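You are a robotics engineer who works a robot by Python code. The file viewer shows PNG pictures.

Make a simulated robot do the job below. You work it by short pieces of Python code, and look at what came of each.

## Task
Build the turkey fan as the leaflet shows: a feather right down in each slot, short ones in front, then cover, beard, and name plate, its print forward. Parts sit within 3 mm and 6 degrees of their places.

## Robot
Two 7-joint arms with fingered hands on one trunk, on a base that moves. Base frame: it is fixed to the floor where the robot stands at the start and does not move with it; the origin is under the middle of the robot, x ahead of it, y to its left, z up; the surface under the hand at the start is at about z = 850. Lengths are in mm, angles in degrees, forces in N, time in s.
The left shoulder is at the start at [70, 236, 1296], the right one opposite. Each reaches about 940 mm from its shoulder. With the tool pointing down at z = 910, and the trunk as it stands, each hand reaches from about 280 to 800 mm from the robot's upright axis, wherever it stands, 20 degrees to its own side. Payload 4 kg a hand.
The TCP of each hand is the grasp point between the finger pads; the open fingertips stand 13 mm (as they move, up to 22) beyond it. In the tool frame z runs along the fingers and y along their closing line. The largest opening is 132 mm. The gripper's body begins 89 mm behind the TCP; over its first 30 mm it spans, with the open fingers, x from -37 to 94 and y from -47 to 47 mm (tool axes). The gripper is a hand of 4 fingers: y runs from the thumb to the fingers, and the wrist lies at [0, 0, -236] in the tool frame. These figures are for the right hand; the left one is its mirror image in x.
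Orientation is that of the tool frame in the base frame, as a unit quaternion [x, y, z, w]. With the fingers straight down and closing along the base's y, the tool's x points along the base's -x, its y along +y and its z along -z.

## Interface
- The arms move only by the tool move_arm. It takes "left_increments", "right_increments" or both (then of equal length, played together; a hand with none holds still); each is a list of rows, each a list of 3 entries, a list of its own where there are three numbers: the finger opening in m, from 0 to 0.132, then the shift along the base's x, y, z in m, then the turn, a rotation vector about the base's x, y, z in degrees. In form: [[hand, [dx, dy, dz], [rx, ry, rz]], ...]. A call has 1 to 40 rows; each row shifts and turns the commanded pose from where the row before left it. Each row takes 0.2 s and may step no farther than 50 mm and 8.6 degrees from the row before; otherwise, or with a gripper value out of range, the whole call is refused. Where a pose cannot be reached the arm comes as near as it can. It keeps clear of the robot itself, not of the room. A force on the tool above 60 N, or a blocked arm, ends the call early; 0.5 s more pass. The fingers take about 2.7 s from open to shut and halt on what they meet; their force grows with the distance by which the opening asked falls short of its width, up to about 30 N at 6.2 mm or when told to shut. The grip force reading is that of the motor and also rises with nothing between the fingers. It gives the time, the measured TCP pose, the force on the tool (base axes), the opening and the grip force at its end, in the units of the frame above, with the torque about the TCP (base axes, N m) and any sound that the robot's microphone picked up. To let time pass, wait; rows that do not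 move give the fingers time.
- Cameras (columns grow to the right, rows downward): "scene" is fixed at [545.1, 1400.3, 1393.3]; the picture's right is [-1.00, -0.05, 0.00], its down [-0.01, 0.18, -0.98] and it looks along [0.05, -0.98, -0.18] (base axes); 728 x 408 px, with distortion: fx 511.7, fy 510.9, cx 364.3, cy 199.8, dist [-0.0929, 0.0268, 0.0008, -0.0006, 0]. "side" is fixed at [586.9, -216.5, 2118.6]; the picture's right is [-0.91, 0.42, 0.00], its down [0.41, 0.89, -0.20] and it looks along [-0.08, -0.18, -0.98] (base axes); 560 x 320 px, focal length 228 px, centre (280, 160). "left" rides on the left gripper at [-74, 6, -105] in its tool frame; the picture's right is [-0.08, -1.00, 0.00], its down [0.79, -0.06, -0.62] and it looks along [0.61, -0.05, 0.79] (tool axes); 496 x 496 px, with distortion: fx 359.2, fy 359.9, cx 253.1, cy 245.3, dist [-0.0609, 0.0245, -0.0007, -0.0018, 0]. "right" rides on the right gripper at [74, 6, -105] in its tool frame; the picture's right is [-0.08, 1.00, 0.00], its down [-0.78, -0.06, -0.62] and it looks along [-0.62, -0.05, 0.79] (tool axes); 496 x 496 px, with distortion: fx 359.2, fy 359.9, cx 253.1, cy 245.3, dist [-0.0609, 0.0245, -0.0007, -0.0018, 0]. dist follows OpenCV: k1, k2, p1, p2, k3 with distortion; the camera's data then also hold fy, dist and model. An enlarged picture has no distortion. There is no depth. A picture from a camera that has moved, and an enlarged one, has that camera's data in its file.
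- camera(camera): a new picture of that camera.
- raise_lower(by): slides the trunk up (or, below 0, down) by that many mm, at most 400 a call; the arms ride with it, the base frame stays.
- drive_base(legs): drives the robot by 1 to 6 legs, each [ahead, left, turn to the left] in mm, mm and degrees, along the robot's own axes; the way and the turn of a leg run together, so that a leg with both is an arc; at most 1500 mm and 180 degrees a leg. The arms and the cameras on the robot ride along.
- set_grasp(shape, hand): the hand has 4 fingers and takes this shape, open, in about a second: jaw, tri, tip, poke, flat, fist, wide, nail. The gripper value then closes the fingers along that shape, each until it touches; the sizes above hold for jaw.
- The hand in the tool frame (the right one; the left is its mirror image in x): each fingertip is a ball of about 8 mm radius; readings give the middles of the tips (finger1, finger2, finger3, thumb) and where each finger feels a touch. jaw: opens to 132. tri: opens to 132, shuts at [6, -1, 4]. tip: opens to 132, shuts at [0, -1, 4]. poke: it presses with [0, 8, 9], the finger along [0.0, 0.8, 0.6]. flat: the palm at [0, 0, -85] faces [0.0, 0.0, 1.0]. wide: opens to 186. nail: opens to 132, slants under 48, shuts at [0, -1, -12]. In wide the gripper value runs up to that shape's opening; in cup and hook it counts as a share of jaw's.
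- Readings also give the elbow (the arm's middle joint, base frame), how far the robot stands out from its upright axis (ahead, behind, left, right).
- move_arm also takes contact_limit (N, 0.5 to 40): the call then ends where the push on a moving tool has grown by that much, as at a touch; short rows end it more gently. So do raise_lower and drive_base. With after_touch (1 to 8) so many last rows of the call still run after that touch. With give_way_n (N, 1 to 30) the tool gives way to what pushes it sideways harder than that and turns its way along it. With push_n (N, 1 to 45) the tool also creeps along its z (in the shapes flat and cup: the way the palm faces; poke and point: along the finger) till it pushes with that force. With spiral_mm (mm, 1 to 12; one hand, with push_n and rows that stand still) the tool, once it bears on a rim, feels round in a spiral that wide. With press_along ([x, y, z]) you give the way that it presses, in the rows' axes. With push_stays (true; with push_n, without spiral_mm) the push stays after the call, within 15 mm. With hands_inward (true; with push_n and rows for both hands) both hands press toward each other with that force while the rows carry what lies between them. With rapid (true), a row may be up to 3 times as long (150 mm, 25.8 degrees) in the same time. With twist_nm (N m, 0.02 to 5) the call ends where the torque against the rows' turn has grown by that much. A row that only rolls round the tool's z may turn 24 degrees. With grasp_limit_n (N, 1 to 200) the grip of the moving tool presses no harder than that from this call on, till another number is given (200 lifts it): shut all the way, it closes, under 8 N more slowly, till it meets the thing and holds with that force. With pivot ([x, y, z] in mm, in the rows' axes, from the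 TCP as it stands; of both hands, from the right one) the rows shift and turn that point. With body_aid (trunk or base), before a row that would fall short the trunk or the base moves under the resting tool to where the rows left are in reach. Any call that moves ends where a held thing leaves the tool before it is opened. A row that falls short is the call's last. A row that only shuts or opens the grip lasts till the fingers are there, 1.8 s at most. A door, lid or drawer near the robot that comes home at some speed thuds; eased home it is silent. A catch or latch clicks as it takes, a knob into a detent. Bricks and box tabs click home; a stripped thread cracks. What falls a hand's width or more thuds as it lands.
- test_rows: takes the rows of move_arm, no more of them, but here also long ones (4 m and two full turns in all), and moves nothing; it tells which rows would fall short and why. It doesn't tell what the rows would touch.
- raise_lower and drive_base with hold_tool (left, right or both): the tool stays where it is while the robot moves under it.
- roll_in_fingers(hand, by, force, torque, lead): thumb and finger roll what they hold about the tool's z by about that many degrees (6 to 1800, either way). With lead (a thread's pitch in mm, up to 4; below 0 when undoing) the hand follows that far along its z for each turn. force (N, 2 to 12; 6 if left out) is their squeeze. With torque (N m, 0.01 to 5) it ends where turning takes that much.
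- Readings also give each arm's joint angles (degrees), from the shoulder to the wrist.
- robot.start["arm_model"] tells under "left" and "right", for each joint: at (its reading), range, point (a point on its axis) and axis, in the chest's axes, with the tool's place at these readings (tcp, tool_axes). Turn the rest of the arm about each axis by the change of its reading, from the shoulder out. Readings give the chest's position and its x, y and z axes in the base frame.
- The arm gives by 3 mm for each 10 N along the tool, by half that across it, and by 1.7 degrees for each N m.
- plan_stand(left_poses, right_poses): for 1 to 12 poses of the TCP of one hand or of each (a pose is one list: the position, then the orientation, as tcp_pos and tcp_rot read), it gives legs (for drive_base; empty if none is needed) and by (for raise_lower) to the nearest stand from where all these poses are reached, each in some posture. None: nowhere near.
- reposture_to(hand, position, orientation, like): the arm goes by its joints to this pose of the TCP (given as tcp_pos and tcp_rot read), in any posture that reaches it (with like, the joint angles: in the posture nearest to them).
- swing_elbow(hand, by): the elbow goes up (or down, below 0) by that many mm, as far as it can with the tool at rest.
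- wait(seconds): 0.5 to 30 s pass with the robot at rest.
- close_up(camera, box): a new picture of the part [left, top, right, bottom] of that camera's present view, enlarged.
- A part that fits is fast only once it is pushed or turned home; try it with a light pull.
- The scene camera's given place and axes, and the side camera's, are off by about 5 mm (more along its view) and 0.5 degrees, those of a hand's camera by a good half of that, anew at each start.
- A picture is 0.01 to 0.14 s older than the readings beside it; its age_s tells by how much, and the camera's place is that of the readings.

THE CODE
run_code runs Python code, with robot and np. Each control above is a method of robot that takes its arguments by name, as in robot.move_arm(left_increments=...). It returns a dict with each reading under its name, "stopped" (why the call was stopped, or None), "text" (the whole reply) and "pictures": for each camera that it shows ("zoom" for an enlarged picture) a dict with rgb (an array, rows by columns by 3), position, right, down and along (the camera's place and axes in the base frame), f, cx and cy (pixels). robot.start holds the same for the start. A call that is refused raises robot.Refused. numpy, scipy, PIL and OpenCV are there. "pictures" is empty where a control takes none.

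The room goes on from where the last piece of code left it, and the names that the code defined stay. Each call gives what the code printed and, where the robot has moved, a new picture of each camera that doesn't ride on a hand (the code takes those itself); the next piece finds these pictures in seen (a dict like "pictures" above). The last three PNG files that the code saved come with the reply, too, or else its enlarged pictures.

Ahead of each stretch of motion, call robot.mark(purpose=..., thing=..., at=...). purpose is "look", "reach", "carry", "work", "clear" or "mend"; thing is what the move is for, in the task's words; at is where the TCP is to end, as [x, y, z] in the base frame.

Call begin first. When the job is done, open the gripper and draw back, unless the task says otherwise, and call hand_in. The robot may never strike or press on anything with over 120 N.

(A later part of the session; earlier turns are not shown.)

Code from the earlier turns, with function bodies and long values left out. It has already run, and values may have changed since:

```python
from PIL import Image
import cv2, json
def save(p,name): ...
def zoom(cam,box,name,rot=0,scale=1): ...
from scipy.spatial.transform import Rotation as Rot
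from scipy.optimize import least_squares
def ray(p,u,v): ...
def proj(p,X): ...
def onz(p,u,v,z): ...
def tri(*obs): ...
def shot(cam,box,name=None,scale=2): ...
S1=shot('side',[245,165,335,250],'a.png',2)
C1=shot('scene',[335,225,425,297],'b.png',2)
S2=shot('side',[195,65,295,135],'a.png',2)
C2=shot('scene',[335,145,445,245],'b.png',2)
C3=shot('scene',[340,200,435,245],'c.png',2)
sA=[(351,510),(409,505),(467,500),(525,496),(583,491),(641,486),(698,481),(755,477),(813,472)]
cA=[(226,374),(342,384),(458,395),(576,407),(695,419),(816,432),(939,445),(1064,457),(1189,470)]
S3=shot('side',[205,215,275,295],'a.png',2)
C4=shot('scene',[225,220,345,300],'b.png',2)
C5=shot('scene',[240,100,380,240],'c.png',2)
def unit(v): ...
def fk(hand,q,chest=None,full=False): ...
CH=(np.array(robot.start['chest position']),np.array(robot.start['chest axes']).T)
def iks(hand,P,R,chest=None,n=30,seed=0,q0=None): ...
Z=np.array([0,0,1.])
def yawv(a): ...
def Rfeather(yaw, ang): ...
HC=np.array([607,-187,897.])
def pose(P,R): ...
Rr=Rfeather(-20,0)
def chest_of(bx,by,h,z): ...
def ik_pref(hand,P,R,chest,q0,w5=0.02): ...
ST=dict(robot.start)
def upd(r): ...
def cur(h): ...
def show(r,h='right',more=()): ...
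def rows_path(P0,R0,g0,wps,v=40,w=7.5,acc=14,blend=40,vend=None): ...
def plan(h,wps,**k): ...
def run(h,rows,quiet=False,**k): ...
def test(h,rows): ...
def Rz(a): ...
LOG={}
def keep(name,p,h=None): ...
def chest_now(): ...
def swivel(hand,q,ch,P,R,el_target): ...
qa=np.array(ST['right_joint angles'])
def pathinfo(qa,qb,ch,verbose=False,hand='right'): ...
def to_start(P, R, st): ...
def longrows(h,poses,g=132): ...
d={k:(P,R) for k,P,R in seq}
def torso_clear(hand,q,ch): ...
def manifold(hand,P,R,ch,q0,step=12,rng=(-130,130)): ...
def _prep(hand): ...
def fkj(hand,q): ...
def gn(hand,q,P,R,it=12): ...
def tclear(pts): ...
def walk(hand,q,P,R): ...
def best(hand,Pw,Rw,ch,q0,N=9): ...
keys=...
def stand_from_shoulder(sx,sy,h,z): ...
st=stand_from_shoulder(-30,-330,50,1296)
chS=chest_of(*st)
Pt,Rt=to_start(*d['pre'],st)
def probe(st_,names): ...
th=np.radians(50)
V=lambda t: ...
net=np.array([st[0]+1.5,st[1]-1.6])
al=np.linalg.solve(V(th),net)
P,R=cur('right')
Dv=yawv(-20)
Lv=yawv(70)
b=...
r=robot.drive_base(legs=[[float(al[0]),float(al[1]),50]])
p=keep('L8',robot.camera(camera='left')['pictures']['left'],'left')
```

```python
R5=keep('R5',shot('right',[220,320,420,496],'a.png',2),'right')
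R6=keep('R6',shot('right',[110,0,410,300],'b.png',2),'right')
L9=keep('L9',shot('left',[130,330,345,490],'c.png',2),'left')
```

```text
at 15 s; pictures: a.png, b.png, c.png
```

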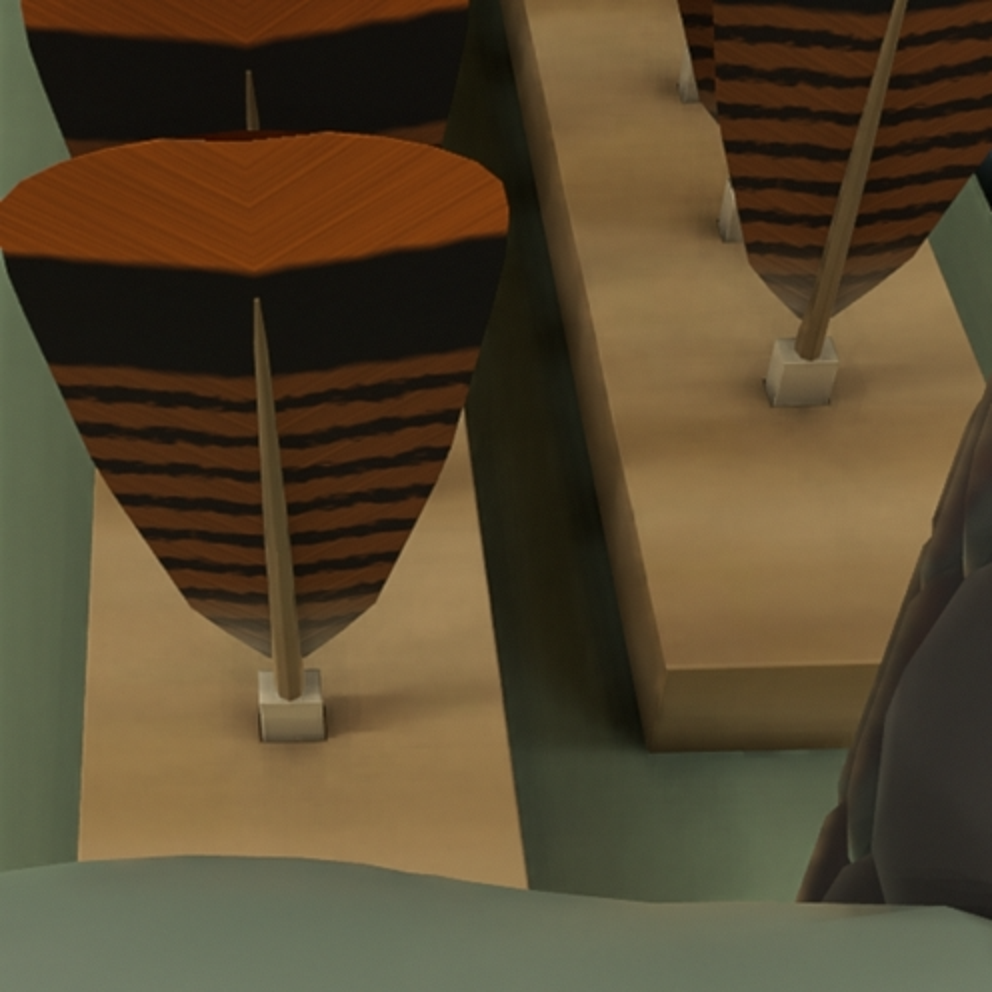

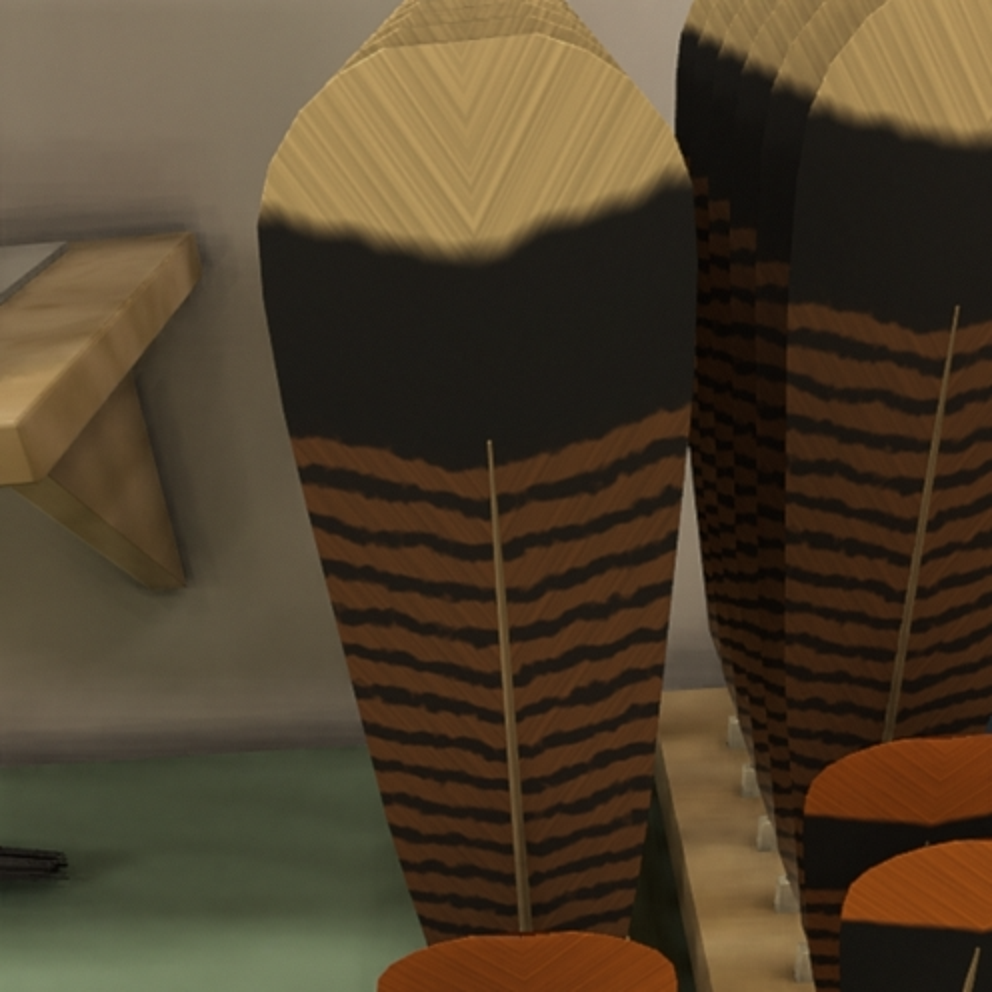

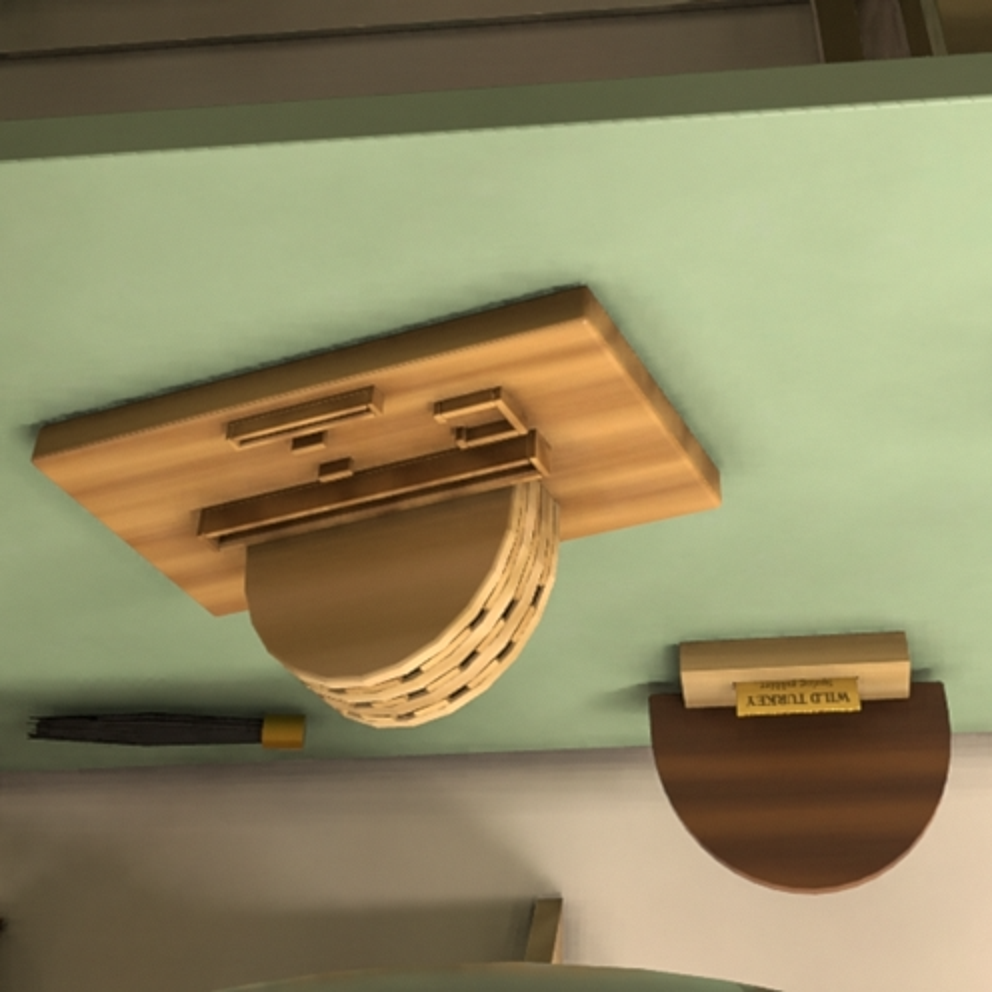

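```python
for n,p in dict(S1=S1,S2=S2,S3=S3).items(): p['cam']='side'; LOG[n]=p
for n,p in dict(C1=C1,C2=C2,C3=C3,C4=C4,C5=C5).items(): p['cam']='scene'; LOG[n]=p
for n,p in LOG.items():
    if 'hand' in p: p['cam']=p['hand']
CAL={c:np.zeros(6) for c in('side','scene','right','left')}
def corr(p,cal=None):
    x=(CAL if cal is None else cal)[p['cam']]; M=np.stack([p['right'],p['down'],p['along']],1); M2=M@Rot.from_rotvec(x[3:],degrees=True).as_matrix()
    q=dict(p); q['position']=np.array(p['position'])+M@x[:3]; q['right'],q['down'],q['along']=M2[:,0],M2[:,1],M2[:,2]; return q
OBS={
'rA_FLt':[('S2',866,517),('C3',1262,508),('R2',790,198)],
'rA_FRt':[('S2',856,411),('C3',1333,451),('R2',467,126)],
'rA_FLb':[('S2',866,534),('C3',1260,628),('R2',811,114)],
'rA_FRb':[('C3',1331,568),('R2',502,44)],
'rB_FLt':[('S2',793,378),('C3',1232,413),('R2',321,237),('R5',666,667)],
'rB_FLb':[('R2',362,152),('R5',650,752),('S2',795,397)],
'As0_fb':[('R2',613,266),('R5',293,740),('C3',1199,470)],
'As0_ft':[('R2',601,304),('R5',292,703),('C3',1200,420)],
'Bs0_fb':[('R2',155,363),('R5',800,405),('C3',1112,376)],
'Bs0_ft':[('R2',137,398),('R5',803,370),('C3',1113,326)],
'As0_rt':[('R2',484,680),('R5',257,298)],
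'shelfFR':[('S2',495,563),('C5',1074,453),('R6',18,429)],
'bFL':[('S1',769,494),('C1',1093,686),('L5',256,83),('L9',586,320),('L1',46,264)],
'bBL':[('S1',509,609),('C1',327,657),('L5',925,253),('L9',721,504)],
'bFR':[('S1',578,56),('C1',1094,308),('L5',56,848),('L9',32,459),('R3',290,185),('L1',985,393)],
'bBR':[('S1',330,158),('C1',464,289),('L9',217,616),('R3',120,883),('L5',566,940)],
'r1_60':[('S1',524,462),('C1',556,355),('L4',635,326),('L9',539,596)],
'r1_40':[('S1',516,439),('C1',562,245),('L4',610,505),('L9',507,648)],
'r1_20':[('S1',500,401),('C1',571,157),('L4',565,680),('L9',459,692)],
'r2_50':[('S1',547,441),('C1',624,300),('L4',526,392),('L9',509,611)],
'r2_30':[('S1',533,409),('C1',631,200),('L4',489,574),('L9',469,657)],
'r3_42':[('S1',568,417),('C1',692,254),('L4',409,454),('L9',479,618)],
'hFLt':[('S3',592,466),('C4',497,672),('L9',910,661)],
'hFRt':[('S3',578,219),('C4',767,516),('L9',681,673)],
'hFLb':[('C4',497,735),('L9',906,632)],
'pTL':[('S3',553,416),('C4',505,559),('L9',860,711)],
'pTR':[('S3',545,279),('C4',652,480),('L9',737,717)],
'gFL':[('C1',799,524),('L5',464,366),('L1',290,8)],
'gFR':[('R3',566,551),('L1',962,110),('C1',832,304),('L9',198,535)],
}
LEVEL=[['rA_FLb','rA_FRb','rB_FLb','hFLb'],['rA_FLt','rA_FRt','rB_FLt','As0_fb','Bs0_fb'],['bFL','bBL','bFR','bBR'],['gFL','gFR'],['hFLt','hFRt']]
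def bundle(verbose=True):
    global CAL,PT
    names=list(OBS); cams=list(CAL); pics=sorted({o[0] for v in OBS.values() for o in v})
    poses=sorted({tuple(np.round(LOG[n]['position'],0)) for n in pics if LOG[n]['cam'] in('left','right')})
    X0=[tri(*[(corr(LOG[n]),u,v) for n,u,v in OBS[k]])[0] for k in names]
    sig={'side':[5,5,8,.5,.5,.5],'scene':[5,5,8,.5,.5,.5],'right':[2.7,2.7,4,.28,.28,.28],'left':[2.7,2.7,4,.28,.28,.28]}
    def f(x,detail=False):
        cal={c:x[6*i:6*i+6] for i,c in enumerate(cams)}; pe=x[24:24+6*len(poses)].reshape(-1,6); X=dict(zip(names,x[24+6*len(poses):].reshape(-1,3))); P={}
        for n in pics:
            c=dict(cal); p=LOG[n]
            if p['cam'] in('left','right'): c[p['cam']]=cal[p['cam']]+pe[poses.index(tuple(np.round(p['position'],0)))]
            P[n]=corr(p,c)
        r=[]; det=[]
        for k in names:
            for n,u,v in OBS[k]:
                e=proj(P[n],X[k])[0]-[u,v]; s=3. if k[0]=='b' or k[:2] in('r1','r2','r3') else 1.5; r+=list(e/s); det.append((k,n,e))
        for c in cams: r+=list(cal[c]/sig[c])
        r+=list((pe/[.4,.4,.4,.08,.08,.08]).ravel())
        for g in LEVEL: z=np.array([X[k][2] for k in g]); r+=list((z-z.mean())/.2)
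        return (det,cal,X,pe) if detail else np.array(r)
    o=least_squares(f,np.r_[np.concatenate([CAL[c] for c in cams]),np.zeros(6*len(poses)),np.ravel(X0)],loss='soft_l1')
    det,CAL,PT,pe=f(o.x,True); sd=np.sqrt(np.diag(np.linalg.inv(o.jac.T@o.jac)))
    if verbose:
        for i,c in enumerate(cams): print(c,CAL[c],'+-',sd[6*i:6*i+6])
        print('pose errs',pe.round(2).tolist())
        for i,k in enumerate(names): print('%8s'%k,PT[k],sd[24+6*len(poses)+3*i:][:3].round(1),[(n,e.round(0).tolist()) for kk,n,e in det if kk==k and np.abs(e).max()>3])
bundle()
```

```text
side [-2.7  -0.   -3.06 -0.24  0.01  0.22] +- [4.67 3.58 2.41 0.16 0.22 0.13]
scene [ 1.86  1.41  1.74 -0.27 -0.   -0.2 ] +- [3.04 3.13 4.41 0.09 0.12 0.11]
right [-2.65 -1.92 -3.59  0.16 -0.1   0.03] +- [1.03 1.53 2.4  0.18 0.14 0.12]
left [ 2.88 -2.15  7.09  0.13  0.   -0.08] +- [1.45 1.8  1.61 0.11 0.13 0.12]
pose errs [[0.04, 0.02, 0.01, 0.01, 0.04, -0.03], [-0.04, 0.01, 0.01, -0.0, -0.01, 0.03], [-0.01, -0.04, -0.04, 0.01, -0.0, -0.03], [-0.02, -0.04, -0.03, 0.0, -0.01, 0.01], [0.02, -0.02, 0.05, 0.0, -0.02, 0.02]]
  rA_FLt [ 399.41 -643.27  883.31] [1.7 0.9 2. ] []
  rA_FRt [ 375.56 -708.4   883.35] [1.8 1.  2. ] []
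  rA_FLb [ 399.43 -643.16  850.24] [1.7 0.9 2. ] []
  rA_FRb [ 375.61 -708.45  850.24] [1.8 1.1 2. ] []
  rB_FLt [ 401.63 -747.89  883.48] [1.8 1.1 2. ] [('C3', [-1.0, 3.0])]
  rB_FLb [ 401.51 -748.09  850.28] [1.8 1.1 2. ] []
  As0_fb [ 414.23 -685.47  883.38] [1.8 0.9 2. ] []
  As0_ft [ 414.2  -685.69  897.13] [1.8 0.9 2. ] []
  Bs0_fb [ 433.08 -796.48  883.43] [1.9 1.3 2. ] []
  Bs0_ft [ 432.21 -794.5   898.07] [2.  1.4 2.1] []
  As0_rt [ 415.69 -685.88 1006.45] [2.6 1.3 2.7] []
 shelfFR [ 617.05 -629.34 1096.68] [2.1 0.8 1.8] []
     bFL [468.97  -9.85 872.09] [1.1 0.9 2. ] [('L5', [-3.0, -0.0])]
     bBL [665.88 -18.54 872.1 ] [1.4 1.2 2. ] []
     bFR [ 454.01 -345.13  872.15] [1.3 1.  2. ] []
     bBR [ 651.06 -354.08  872.08] [1.6 1.1 2. ] []
   r1_60 [ 611.3  -107.93  927.52] [1.3 1.4 2.1] []
   r1_40 [ 610.5  -126.03  953.08] [1.3 1.4 2.1] []
   r1_20 [ 609.22 -152.19  970.42] [1.3 1.4 2. ] []
   r2_50 [ 593.06 -115.07  941.22] [1.3 1.3 2.1] []
   r2_30 [ 592.12 -138.02  962.46] [1.3 1.3 2. ] []
   r3_42 [ 574.63 -123.61  951.98] [1.2 1.3 2.1] []
    hFLt [903.13  15.16 869.5 ] [1.8 1.6 2.1] []
    hFRt [ 852.76 -125.54  869.5 ] [1.7 1.4 2.1] []
    hFLb [903.83  14.59 850.27] [1.8 1.7 2. ] []
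     pTL [909.89 -24.92 889.37] [1.8 1.5 2.1] []
     pTR [ 883.06 -101.1   888.82] [1.8 1.6 2.1] []
     gFL [544.29 -76.48 890.23] [1.1 0.8 2. ] []
     gFR [ 535.39 -285.61  890.06] [1.3 1.  2. ] []
at 15 s; pictures: none, as the robot has not moved
```

```python
def K(n): return corr(LOG[n])
def onplane(p,u,v,P0,n):
    o,dv=ray(p,u,v); return o+dv*((P0-o)@n)/(dv@n)
Dv=yawv(-20); Lv=yawv(70)
As0=PT['As0_fb']+Dv*2.6; Bs0=PT['Bs0_fb']+Dv*2.6; A0=As0+Dv*72
print('As0',As0,As0@Dv,As0@Lv,'Bs0',Bs0,Bs0@Dv,Bs0@Lv)
def outline(n,P0,pts):
    for u,v in pts:
        X=onplane(K(n),u,v,P0,Dv)-P0; print('   lat %.1f  h %.1f'%(X@Lv,X[2]))
print('long left'); outline('R6',A0,[(470,38),(380,48),(310,100),(270,165),(259,225),(263,300),(292,436),(325,570),(367,742),(428,942)])
print('long right'); outline('R6',A0,[(550,35),(630,80),(680,145),(694,190),(697,270),(692,405),(676,570),(658,730),(628,930)])
print('rachis'); outline('R6',A0,[(490,441),(505,650),(525,930)])
print('short left'); outline('R5',As0,[(255,135),(100,148),(20,185),(0,215),(5,260),(50,366),(95,470),(190,606),(272,655)])
print('short right'); outline('R5',As0,[(380,137),(470,160),(505,190),(509,225),(475,372),(440,460),(377,602),(303,655),(257,298)])
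print('quill'); outline('R5',As0-Dv*2.6,[(261,740),(325,740),(260,703),(324,703)])
print([ (onz(K('R5'),u,v,897.2)-As0)@Dv for u,v in[(290,671),(292,703)]])
for k,(a,b) in enumerate(zip(sA,cA)): X=tri((K('S2'),*a),(K('C3'),*b))[0]; print(k,round(X@Dv,1),round(X@Lv,1),round(X[2],1))
```

```text
As0 [ 416.67 -686.36  883.38] 626.29259514299 -502.4574611512269 Bs0 [ 435.53 -797.37  883.43] 681.9798673902911 -600.3262220592256
long left
   lat -1.8  h 293.8
   lat 11.1  h 293.6
   lat 22.1  h 288.2
   lat 29.5  h 280.4
   lat 32.8  h 272.5
   lat 34.2  h 261.6
   lat 33.5  h 239.4
   lat 31.9  h 214.0
   lat 29.4  h 175.1
   lat 22.9  h 117.0
long right
   lat -13.1  h 293.2
   lat -24.4  h 286.8
   lat -31.8  h 278.0
   lat -34.1  h 271.8
   lat -34.9  h 260.5
   lat -34.9  h 239.2
   lat -33.0  h 208.9
   lat -30.3  h 173.3
   lat -24.3  h 117.3
rachis
   lat -0.4  h 235.8
   lat -0.3  h 194.5
   lat -0.2  h 119.2
short left
   lat -1.2  h 152.5
   lat 16.4  h 151.5
   lat 26.4  h 145.6
   lat 29.5  h 140.1
   lat 30.1  h 131.3
   lat 27.5  h 108.2
   lat 24.4  h 82.3
   lat 14.2  h 41.9
   lat 2.4  h 24.7
short right
   lat -15.1  h 151.1
   lat -25.3  h 146.2
   lat -29.5  h 140.4
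   lat -30.2  h 133.7
   lat -27.1  h 102.8
   lat -23.0  h 81.5
   lat -14.2  h 41.1
   lat -2.4  h 24.3
   lat 0.1  h 121.2
quill
   lat 5.4  h -0.1
   lat -5.1  h -0.8
   lat 4.9  h 13.9
   lat -5.3  h 13.2
[np.float64(2.182102829064168), np.float64(-2.7246419292891235)]
0 915.3 -502.5 882.9
1 878.9 -502.2 883.4
2 842.8 -502.0 883.6
3 806.5 -501.2 883.7
4 770.3 -501.1 883.6
5 734.1 -501.0 883.4
6 698.2 -501.2 883.1
7 662.0 -500.5 883.3
8 625.8 -500.4 883.3
at 15 s; pictures: none, as the robot has not moved
```

```python
P,R=cur('right')
for u,v in [(290,857),(400,868)]:
    for zt in (0,5,10): X=onplane(K('R5'),u,v,P+R[:,2]*zt,R[:,2]); print(zt,R.T@(X-P))
def tips(h='right'): return np.array(ST[h+'_fingertips'])
Rr=Rfeather(-20,0); HG=215
A0=As0+Dv*72; A0=A0+Lv*(-502.3-A0@Lv)
tgt=A0+Z*HG-Dv*30
robot.mark(purpose='reach',thing='long feather 1',at=[float(x) for x in A0+Z*HG])
r=run('right',plan('right',[(tgt,Rr,84)],v=14)+[[.084,[0,0,0],[0,0,0]]]); print(tips())
R7=keep('R7',robot.camera(camera='right')['pictures']['right'],'right'); R7['cam']='right'; save(R7,'a.png')
S6=shot('side',[245,75,315,125],'b.png',2); S6['cam']='side'
```

```text
0 [-237.71   -0.29    0.  ]
5 [-252.42   -0.53    5.  ]
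10 [-267.13   -0.76   10.  ]
0 [-243.77   17.55   -0.  ]
5 [-258.76   18.15    5.  ]
10 [-273.75   18.74   10.  ]
stop: None | t 16.4 | P [ 456.5 -700.7 1099.1] x [0.0, 0.0, 1.0] z [0.941, -0.337, -0.0] | F [-0.6, 0.0, 0.2] T [0.0, 0.01, 0.01] | w 86.1 g 14.0 | q [132.6, 62.6, 119.0, 110.6, -59.5, -96.9, -9.7]
   > right joints allow a turn about the tool's z of: [270.0, -170.0]
[[ 22.5  50.3   5.6]
 [  0.2  49.3   5.1]
 [-22.8  49.5   4.6]
 [  0.4 -56.3   3.6]]
at 16 s; pictures: scene, side, a.png, b.png
```

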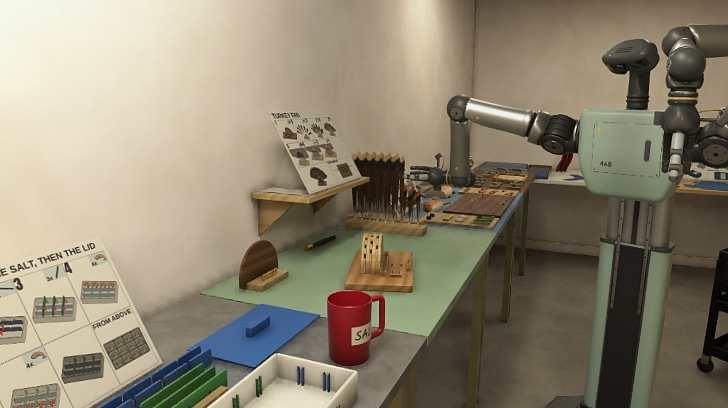

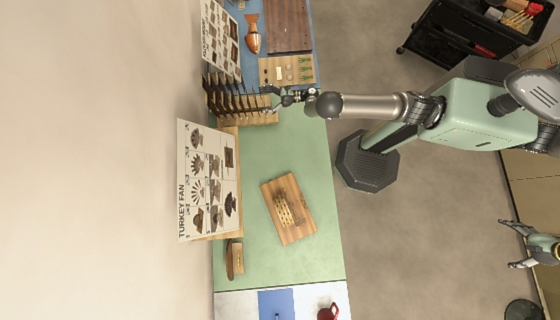

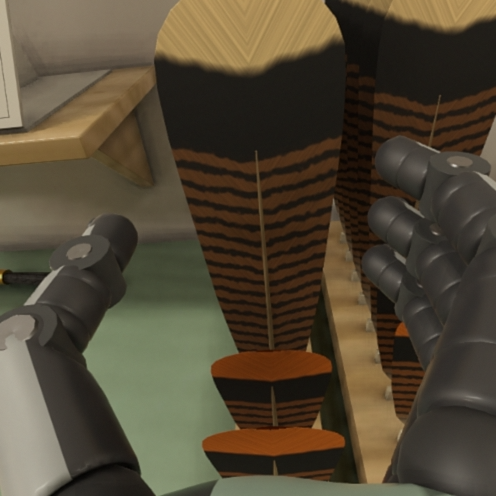

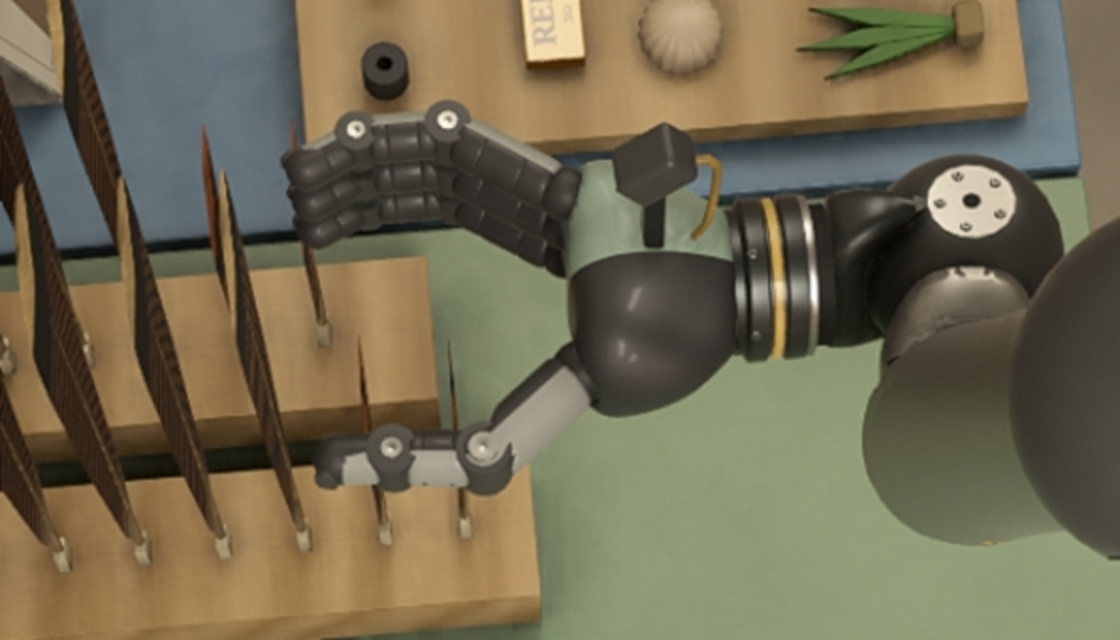

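```python
from PIL import ImageDraw
def rshot(box=None,name=None,scale=2,h='right'):
    p=shot(h,box,name,scale) if box is not None else dict(robot.camera(camera=h)['pictures'][h])
    p['cam']=h; p['tcp']=cur(h); p['hand']=h; return p
def fshot(cam,box,name=None,scale=2):
    p=shot(cam,box,name,scale); p['cam']=cam; return p
def overlay(p,name,lines=(),pts=(),balls=(),crop=None,gain=1.0):
    q=corr(p); a=np.clip(p['rgb'].astype(float)*gain,0,255).astype(np.uint8).copy()
    for Ln in lines:
        col=(0,255,255)
        if isinstance(Ln,tuple): Ln,col=Ln
        uv=proj(q,Ln); cv2.polylines(a,[np.round(uv*16).astype(np.int32)],False,col,1,cv2.LINE_AA,4)
    for X in pts:
        u,v=proj(q,X)[0]; cv2.drawMarker(a,(int(round(u)),int(round(v))),(255,0,255),cv2.MARKER_CROSS,9,1)
    for X,rad in balls:
        dv=unit(X-q['position']); e1=unit(np.cross(dv,q['down'])); e2=np.cross(dv,e1); t=np.linspace(0,2*np.pi,40)[:,None]
        cv2.polylines(a,[np.round(proj(q,X+rad*(np.cos(t)*e1+np.sin(t)*e2))*16).astype(np.int32)],False,(0,255,0),1,cv2.LINE_AA,4)
    if crop: a=a[crop[1]:crop[3],crop[0]:crop[2]]
    Image.fromarray(a).save(name)
LONG=np.array([(117,23.6),(174,29.9),(211,32.5),(239,34.2),(261,34.5),(272,33.4),(279,30.6),(287.5,23.2),(293.4,12)])
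SHORT=np.array([(24.5,2.4),(41.5,14.2),(82,23.7),(105,27.3),(132.5,30.1),(140.2,29.5),(146,25.8),(151.3,15.8)])
def vane(P0,R,O=LONG):
    return np.array([P0+R[:,0]*h+R[:,1]*w for h,w in O]+[P0+R[:,0]*h-R[:,1]*w for h,w in O[::-1]])
r=upd(robot.wait(seconds=0.5)) if False else None
P,R=cur('right'); print(tips())
R8=rshot([60,0,460,400])
overlay(R8,'a.png',[vane(A0,Rr),np.array([A0+Z*117,A0+Z*235.8])],balls=[(P+R@t,8 if i<3 else 10) for i,t in enumerate(tips())],gain=1.5)
overlay(S6,'b.png',[vane(A0,Rr),vane(A0+Dv*36,Rr)],balls=[(P+R@t,8 if i<3 else 10) for i,t in enumerate(tips())],gain=1.3)
C7=fshot('scene',[385,140,465,200]); overlay(C7,'c.png',[vane(A0,Rr)],balls=[(P+R@t,8 if i<3 else 10) for i,t in enumerate(tips())],gain=1.3)
```

```text
[[ 22.5  50.3   5.6]
 [  0.2  49.3   5.1]
 [-22.8  49.5   4.6]
 [  0.4 -56.3   3.6]]
at 16 s; pictures: a.png, b.png, c.png
```

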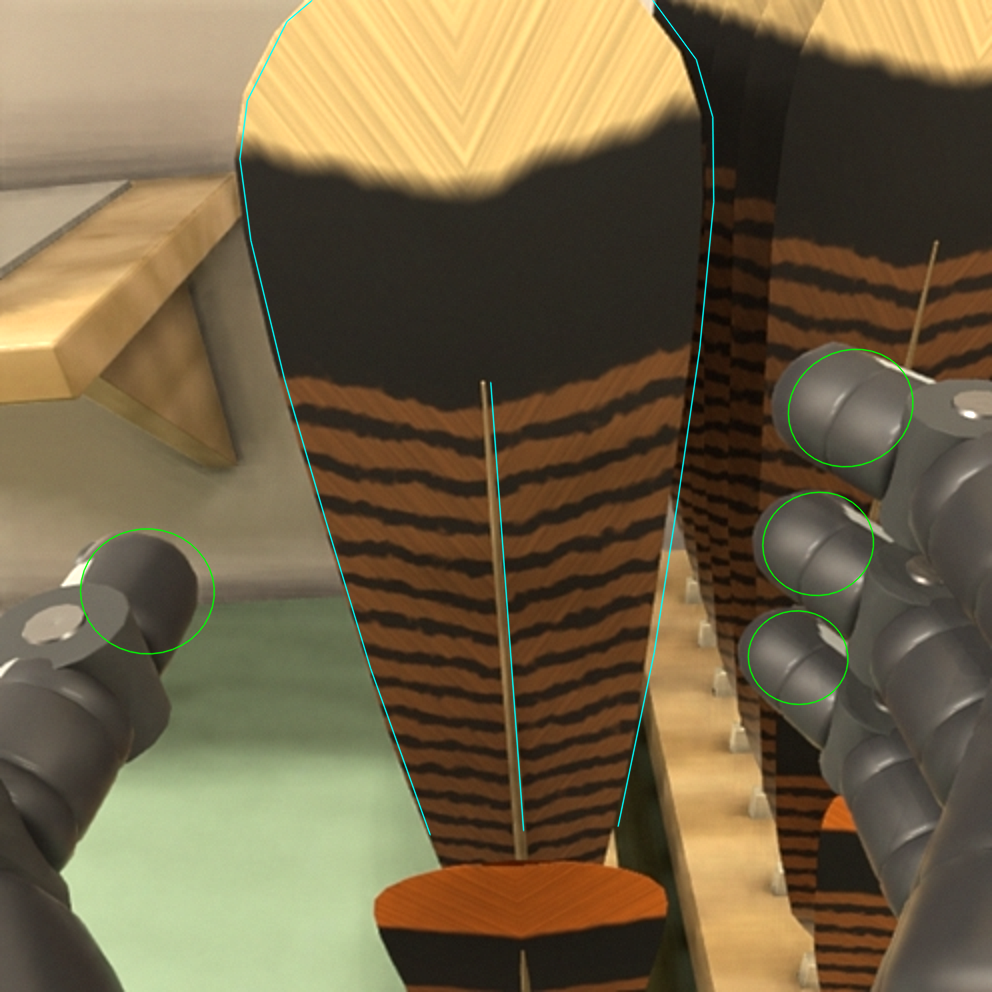

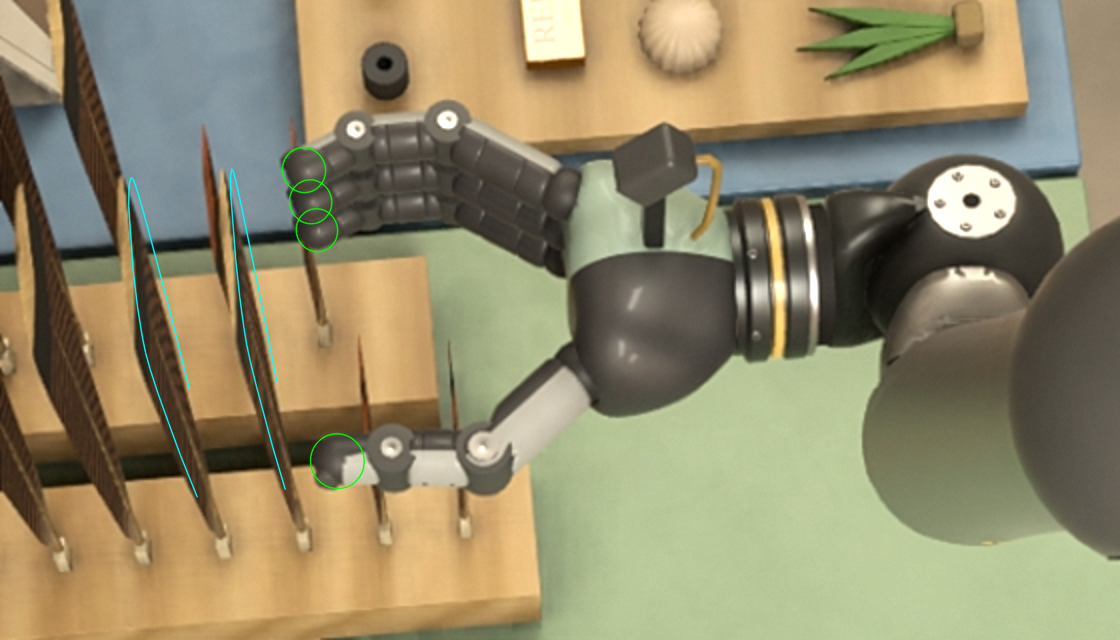

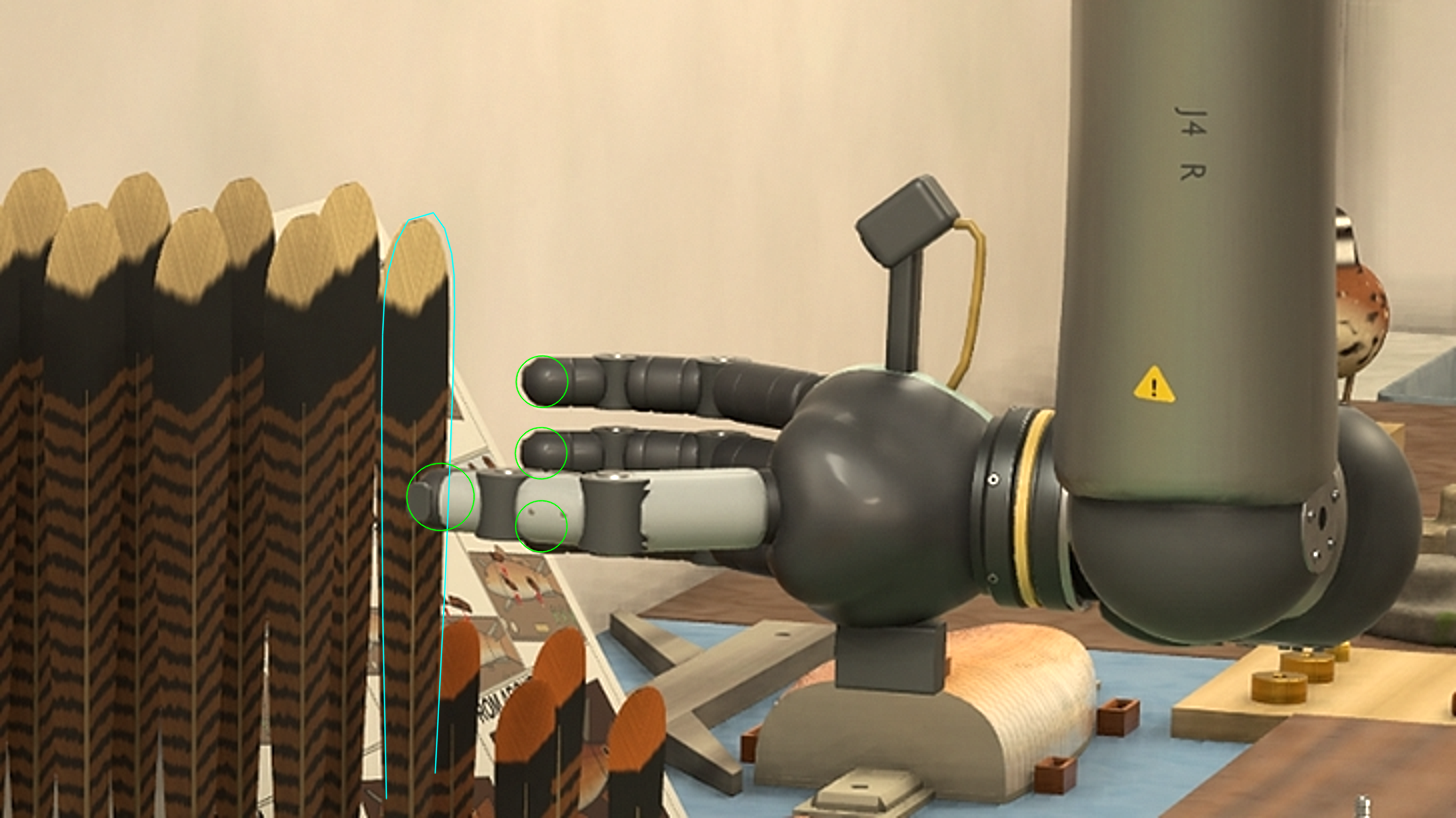

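```python
def pitch(R,deg): return R@Rot.from_euler('y',deg,degrees=True).as_matrix()
TH=1.5
Rg=pitch(Rr,-TH); print(Rg[:,2])
HG=212
Pg=A0+Dv*2+Z*HG-Rg[:,2]*4.7-Rg[:,1]*(-1.0)
r=run('right',plan('right',[(Pg,Rg,80)],v=12)); print(tips())
R9=rshot(None); save(R9,'a.png')
r=run('right',[[0.0,[0,0,0],[0,0,0]]],grasp_limit_n=12); print(tips()); print(r['text'])
R10=rshot(None); save(R10,'b.png')
S7=fshot('side',[235,75,305,125],'c.png')
```

```text
[ 0.94 -0.34 -0.03]
stop: None | t 17.5 | P [ 480.9 -709.5 1096.3] x [0.022, -0.008, 1.0] z [0.939, -0.344, -0.023] | F [-1.1, 0.3, 0.2] T [-0.02, -0.04, 0.04] | w 80.9 g 0.1 | q [114.8, 58.5, 126.8, 106.1, -57.4, -89.1, -1.5]
   > right joints allow a turn about the tool's z of: [280.0, -190.0]
[[ 23.1  47.5   4.4]
 [  0.3  47.8   5.2]
 [-23.6  47.8   5.2]
 [  0.3 -49.7   4.2]]
stop: None | t 19.0 | P [ 481.3 -709.4 1096. ] x [0.022, -0.008, 1.0] z [0.94, -0.341, -0.023] | F [-0.5, 0.2, -0.3] T [-0.01, -0.02, 0.01] | w 62.4 g 11.8 | q [114.6, 58.5, 126.9, 106.0, -57.4, -89.0, -1.6]
   > left_mean force: [0.1, -0.05, -0.07]
   > right_mean force: [-0.12, -0.08, -0.06]
   > right_touch: [[23.9, 31.4, 4.4], [0.1, 28.7, 5.0], [-23.1, 28.6, 4.3], [0.9, -36.6, 3.9]]
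   > right joints allow a turn about the tool's z of: [280.0, -190.0]
[[ 23.3  37.3   5. ]
 [ -0.3  36.2   5.3]
 [-23.2  34.9   4.8]
 [ -0.1 -43.7   3.9]]
clock: 19.0
left_tcp_pos: [-102.7, 262.9, 1250.9]
left_tcp_rot: [0.964, -0.266, 0.0, 0.002]
left_wrist_force: [0.6, -0.5, -0.3]
left_mean force: [0.1, -0.05, -0.07]
left_ft_torque: [0.01, 0.0, -0.01]
left_grip_width: 131.7
left_gripper_force: 0.0
left_shape: jaw
left_fingertips: [[-23.3, 74.6, 5.5], [0.8, 74.2, 4.5], [22.1, 74.1, 5.5], [-0.4, -76.6, 3.9]]
left_joint angles: [151.2, 29.9, -128.3, 105.1, -76.2, 48.3, -17.7]
left_elbow: [-402.7, 196.8, 1561.9]
right_tcp_pos: [481.3, -709.4, 1096.0]
right_tcp_rot: [0.704, -0.124, 0.688, 0.121]
right_wrist_force: [-0.5, 0.2, -0.3]
right_mean force: [-0.12, -0.08, -0.06]
right_ft_torque: [-0.01, -0.02, 0.01]
right_grip_width: 62.4
right_gripper_force: 11.8
right_shape: jaw
right_fingertips: [[23.3, 37.3, 5.0], [-0.3, 36.2, 5.3], [-23.2, 34.9, 4.8], [-0.1, -43.7, 3.9]]
right_touch: [[23.9, 31.4, 4.4], [0.1, 28.7, 5.0], [-23.1, 28.6, 4.3], [0.9, -36.6, 3.9]]
right_joint angles: [114.6, 58.5, 126.9, 106.0, -57.4, -89.0, -1.6]
right_elbow: [304.9, -411.3, 1345.8]
right joints allow a turn about the tool's z of: [280.0, -190.0]
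trunk travel left (down, up): [-775.0, 165.0]
robot x, y, heading: [-257.3, -233.9, 50.0]
stands out: [566.0, 288.0, 465.0, 902.0]
chest position: [-254.3, -230.7, 1296.3]
chest axes: [[0.6414, 0.7672, -0.0022], [-0.7672, 0.6414, 0.0015], [0.0026, 0.0007, 1.0]]
at 19 s; pictures: scene, side, a.png, b.png, c.png
```

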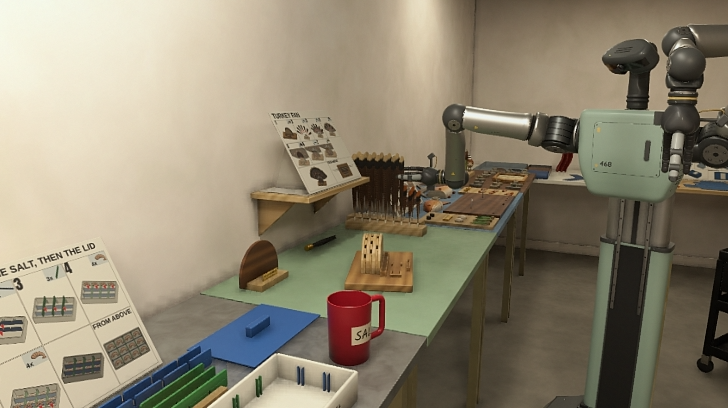

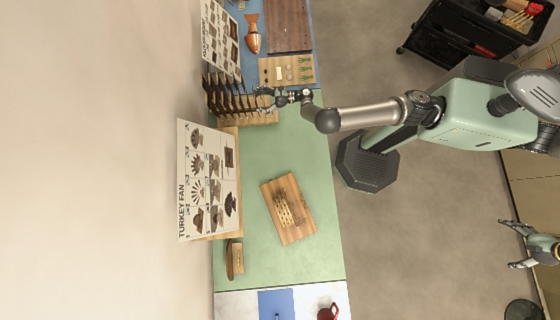

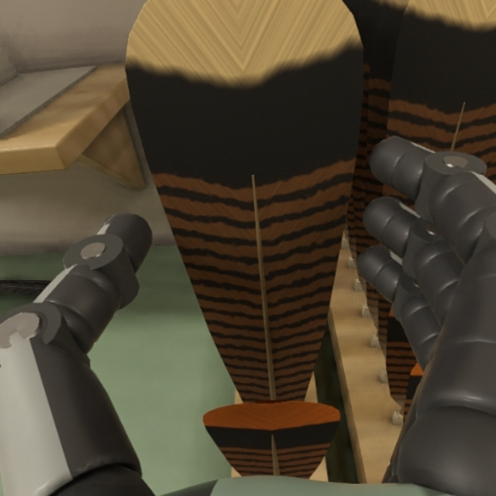

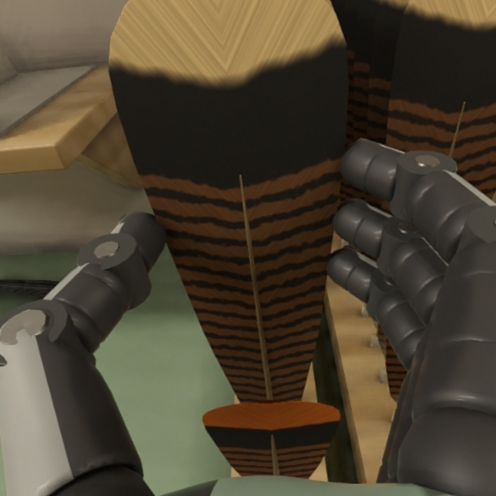

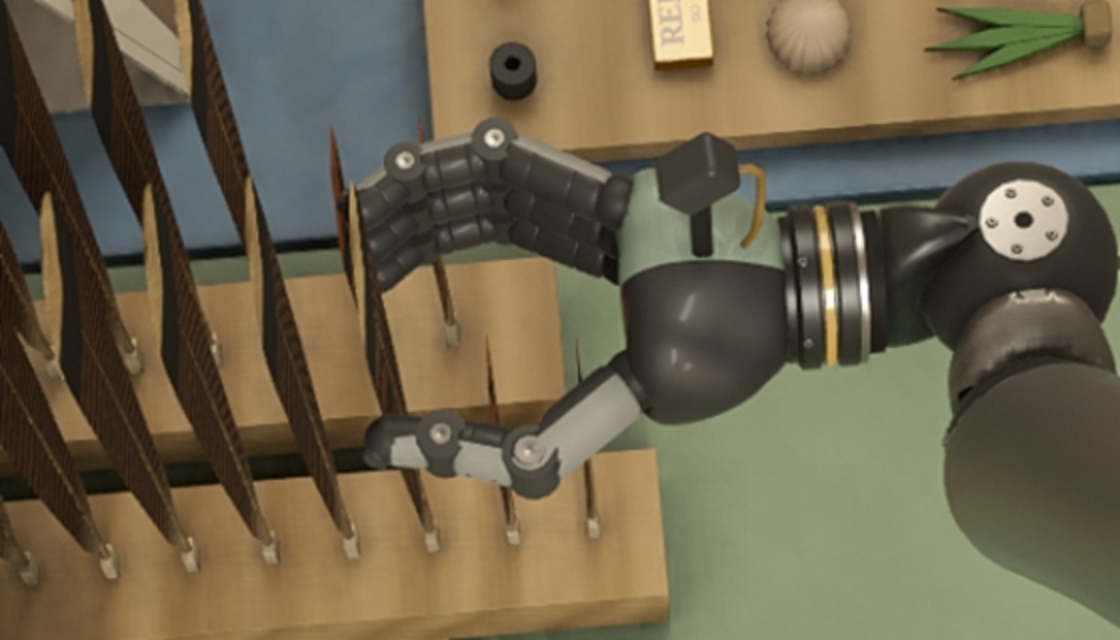

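```python
robot.mark(purpose='carry',thing='long feather 1',at=[604,-184,1240])
P,R=cur('right')
r=run('right',plan('right',[(P+Z*48,R,0)],v=14,acc=5))
print(r.get('right_touch'))
C8=fshot('scene',[375,165,445,235],'a.png')
R11=rshot([215,380,331,496],'b.png')
L10=rshot(None,h='left'); save(L10,'c.png')
```

```text
stop: None | t 20.5 | P [ 480.1 -710.8 1144.6] x [0.022, -0.007, 1.0] z [0.938, -0.345, -0.023] | F [-0.3, 0.6, 0.5] T [0.0, -0.04, -0.01] | w 60.5 g 12.1 | q [113.1, 51.8, 119.5, 110.5, -54.2, -87.4, 4.8]
   > right_touch: [[23.0, 31.0, 4.6], [-0.4, 29.5, 4.6], [-23.2, 28.0, 5.2], [0.9, -36.3, 5.3]]
   > right joints allow a turn about the tool's z of: [280.0, -200.0]
[[23.0, 31.0, 4.6], [-0.4, 29.5, 4.6], [-23.2, 28.0, 5.2], [0.9, -36.3, 5.3]]
at 21 s; pictures: scene, side, a.png, b.png, c.png
```

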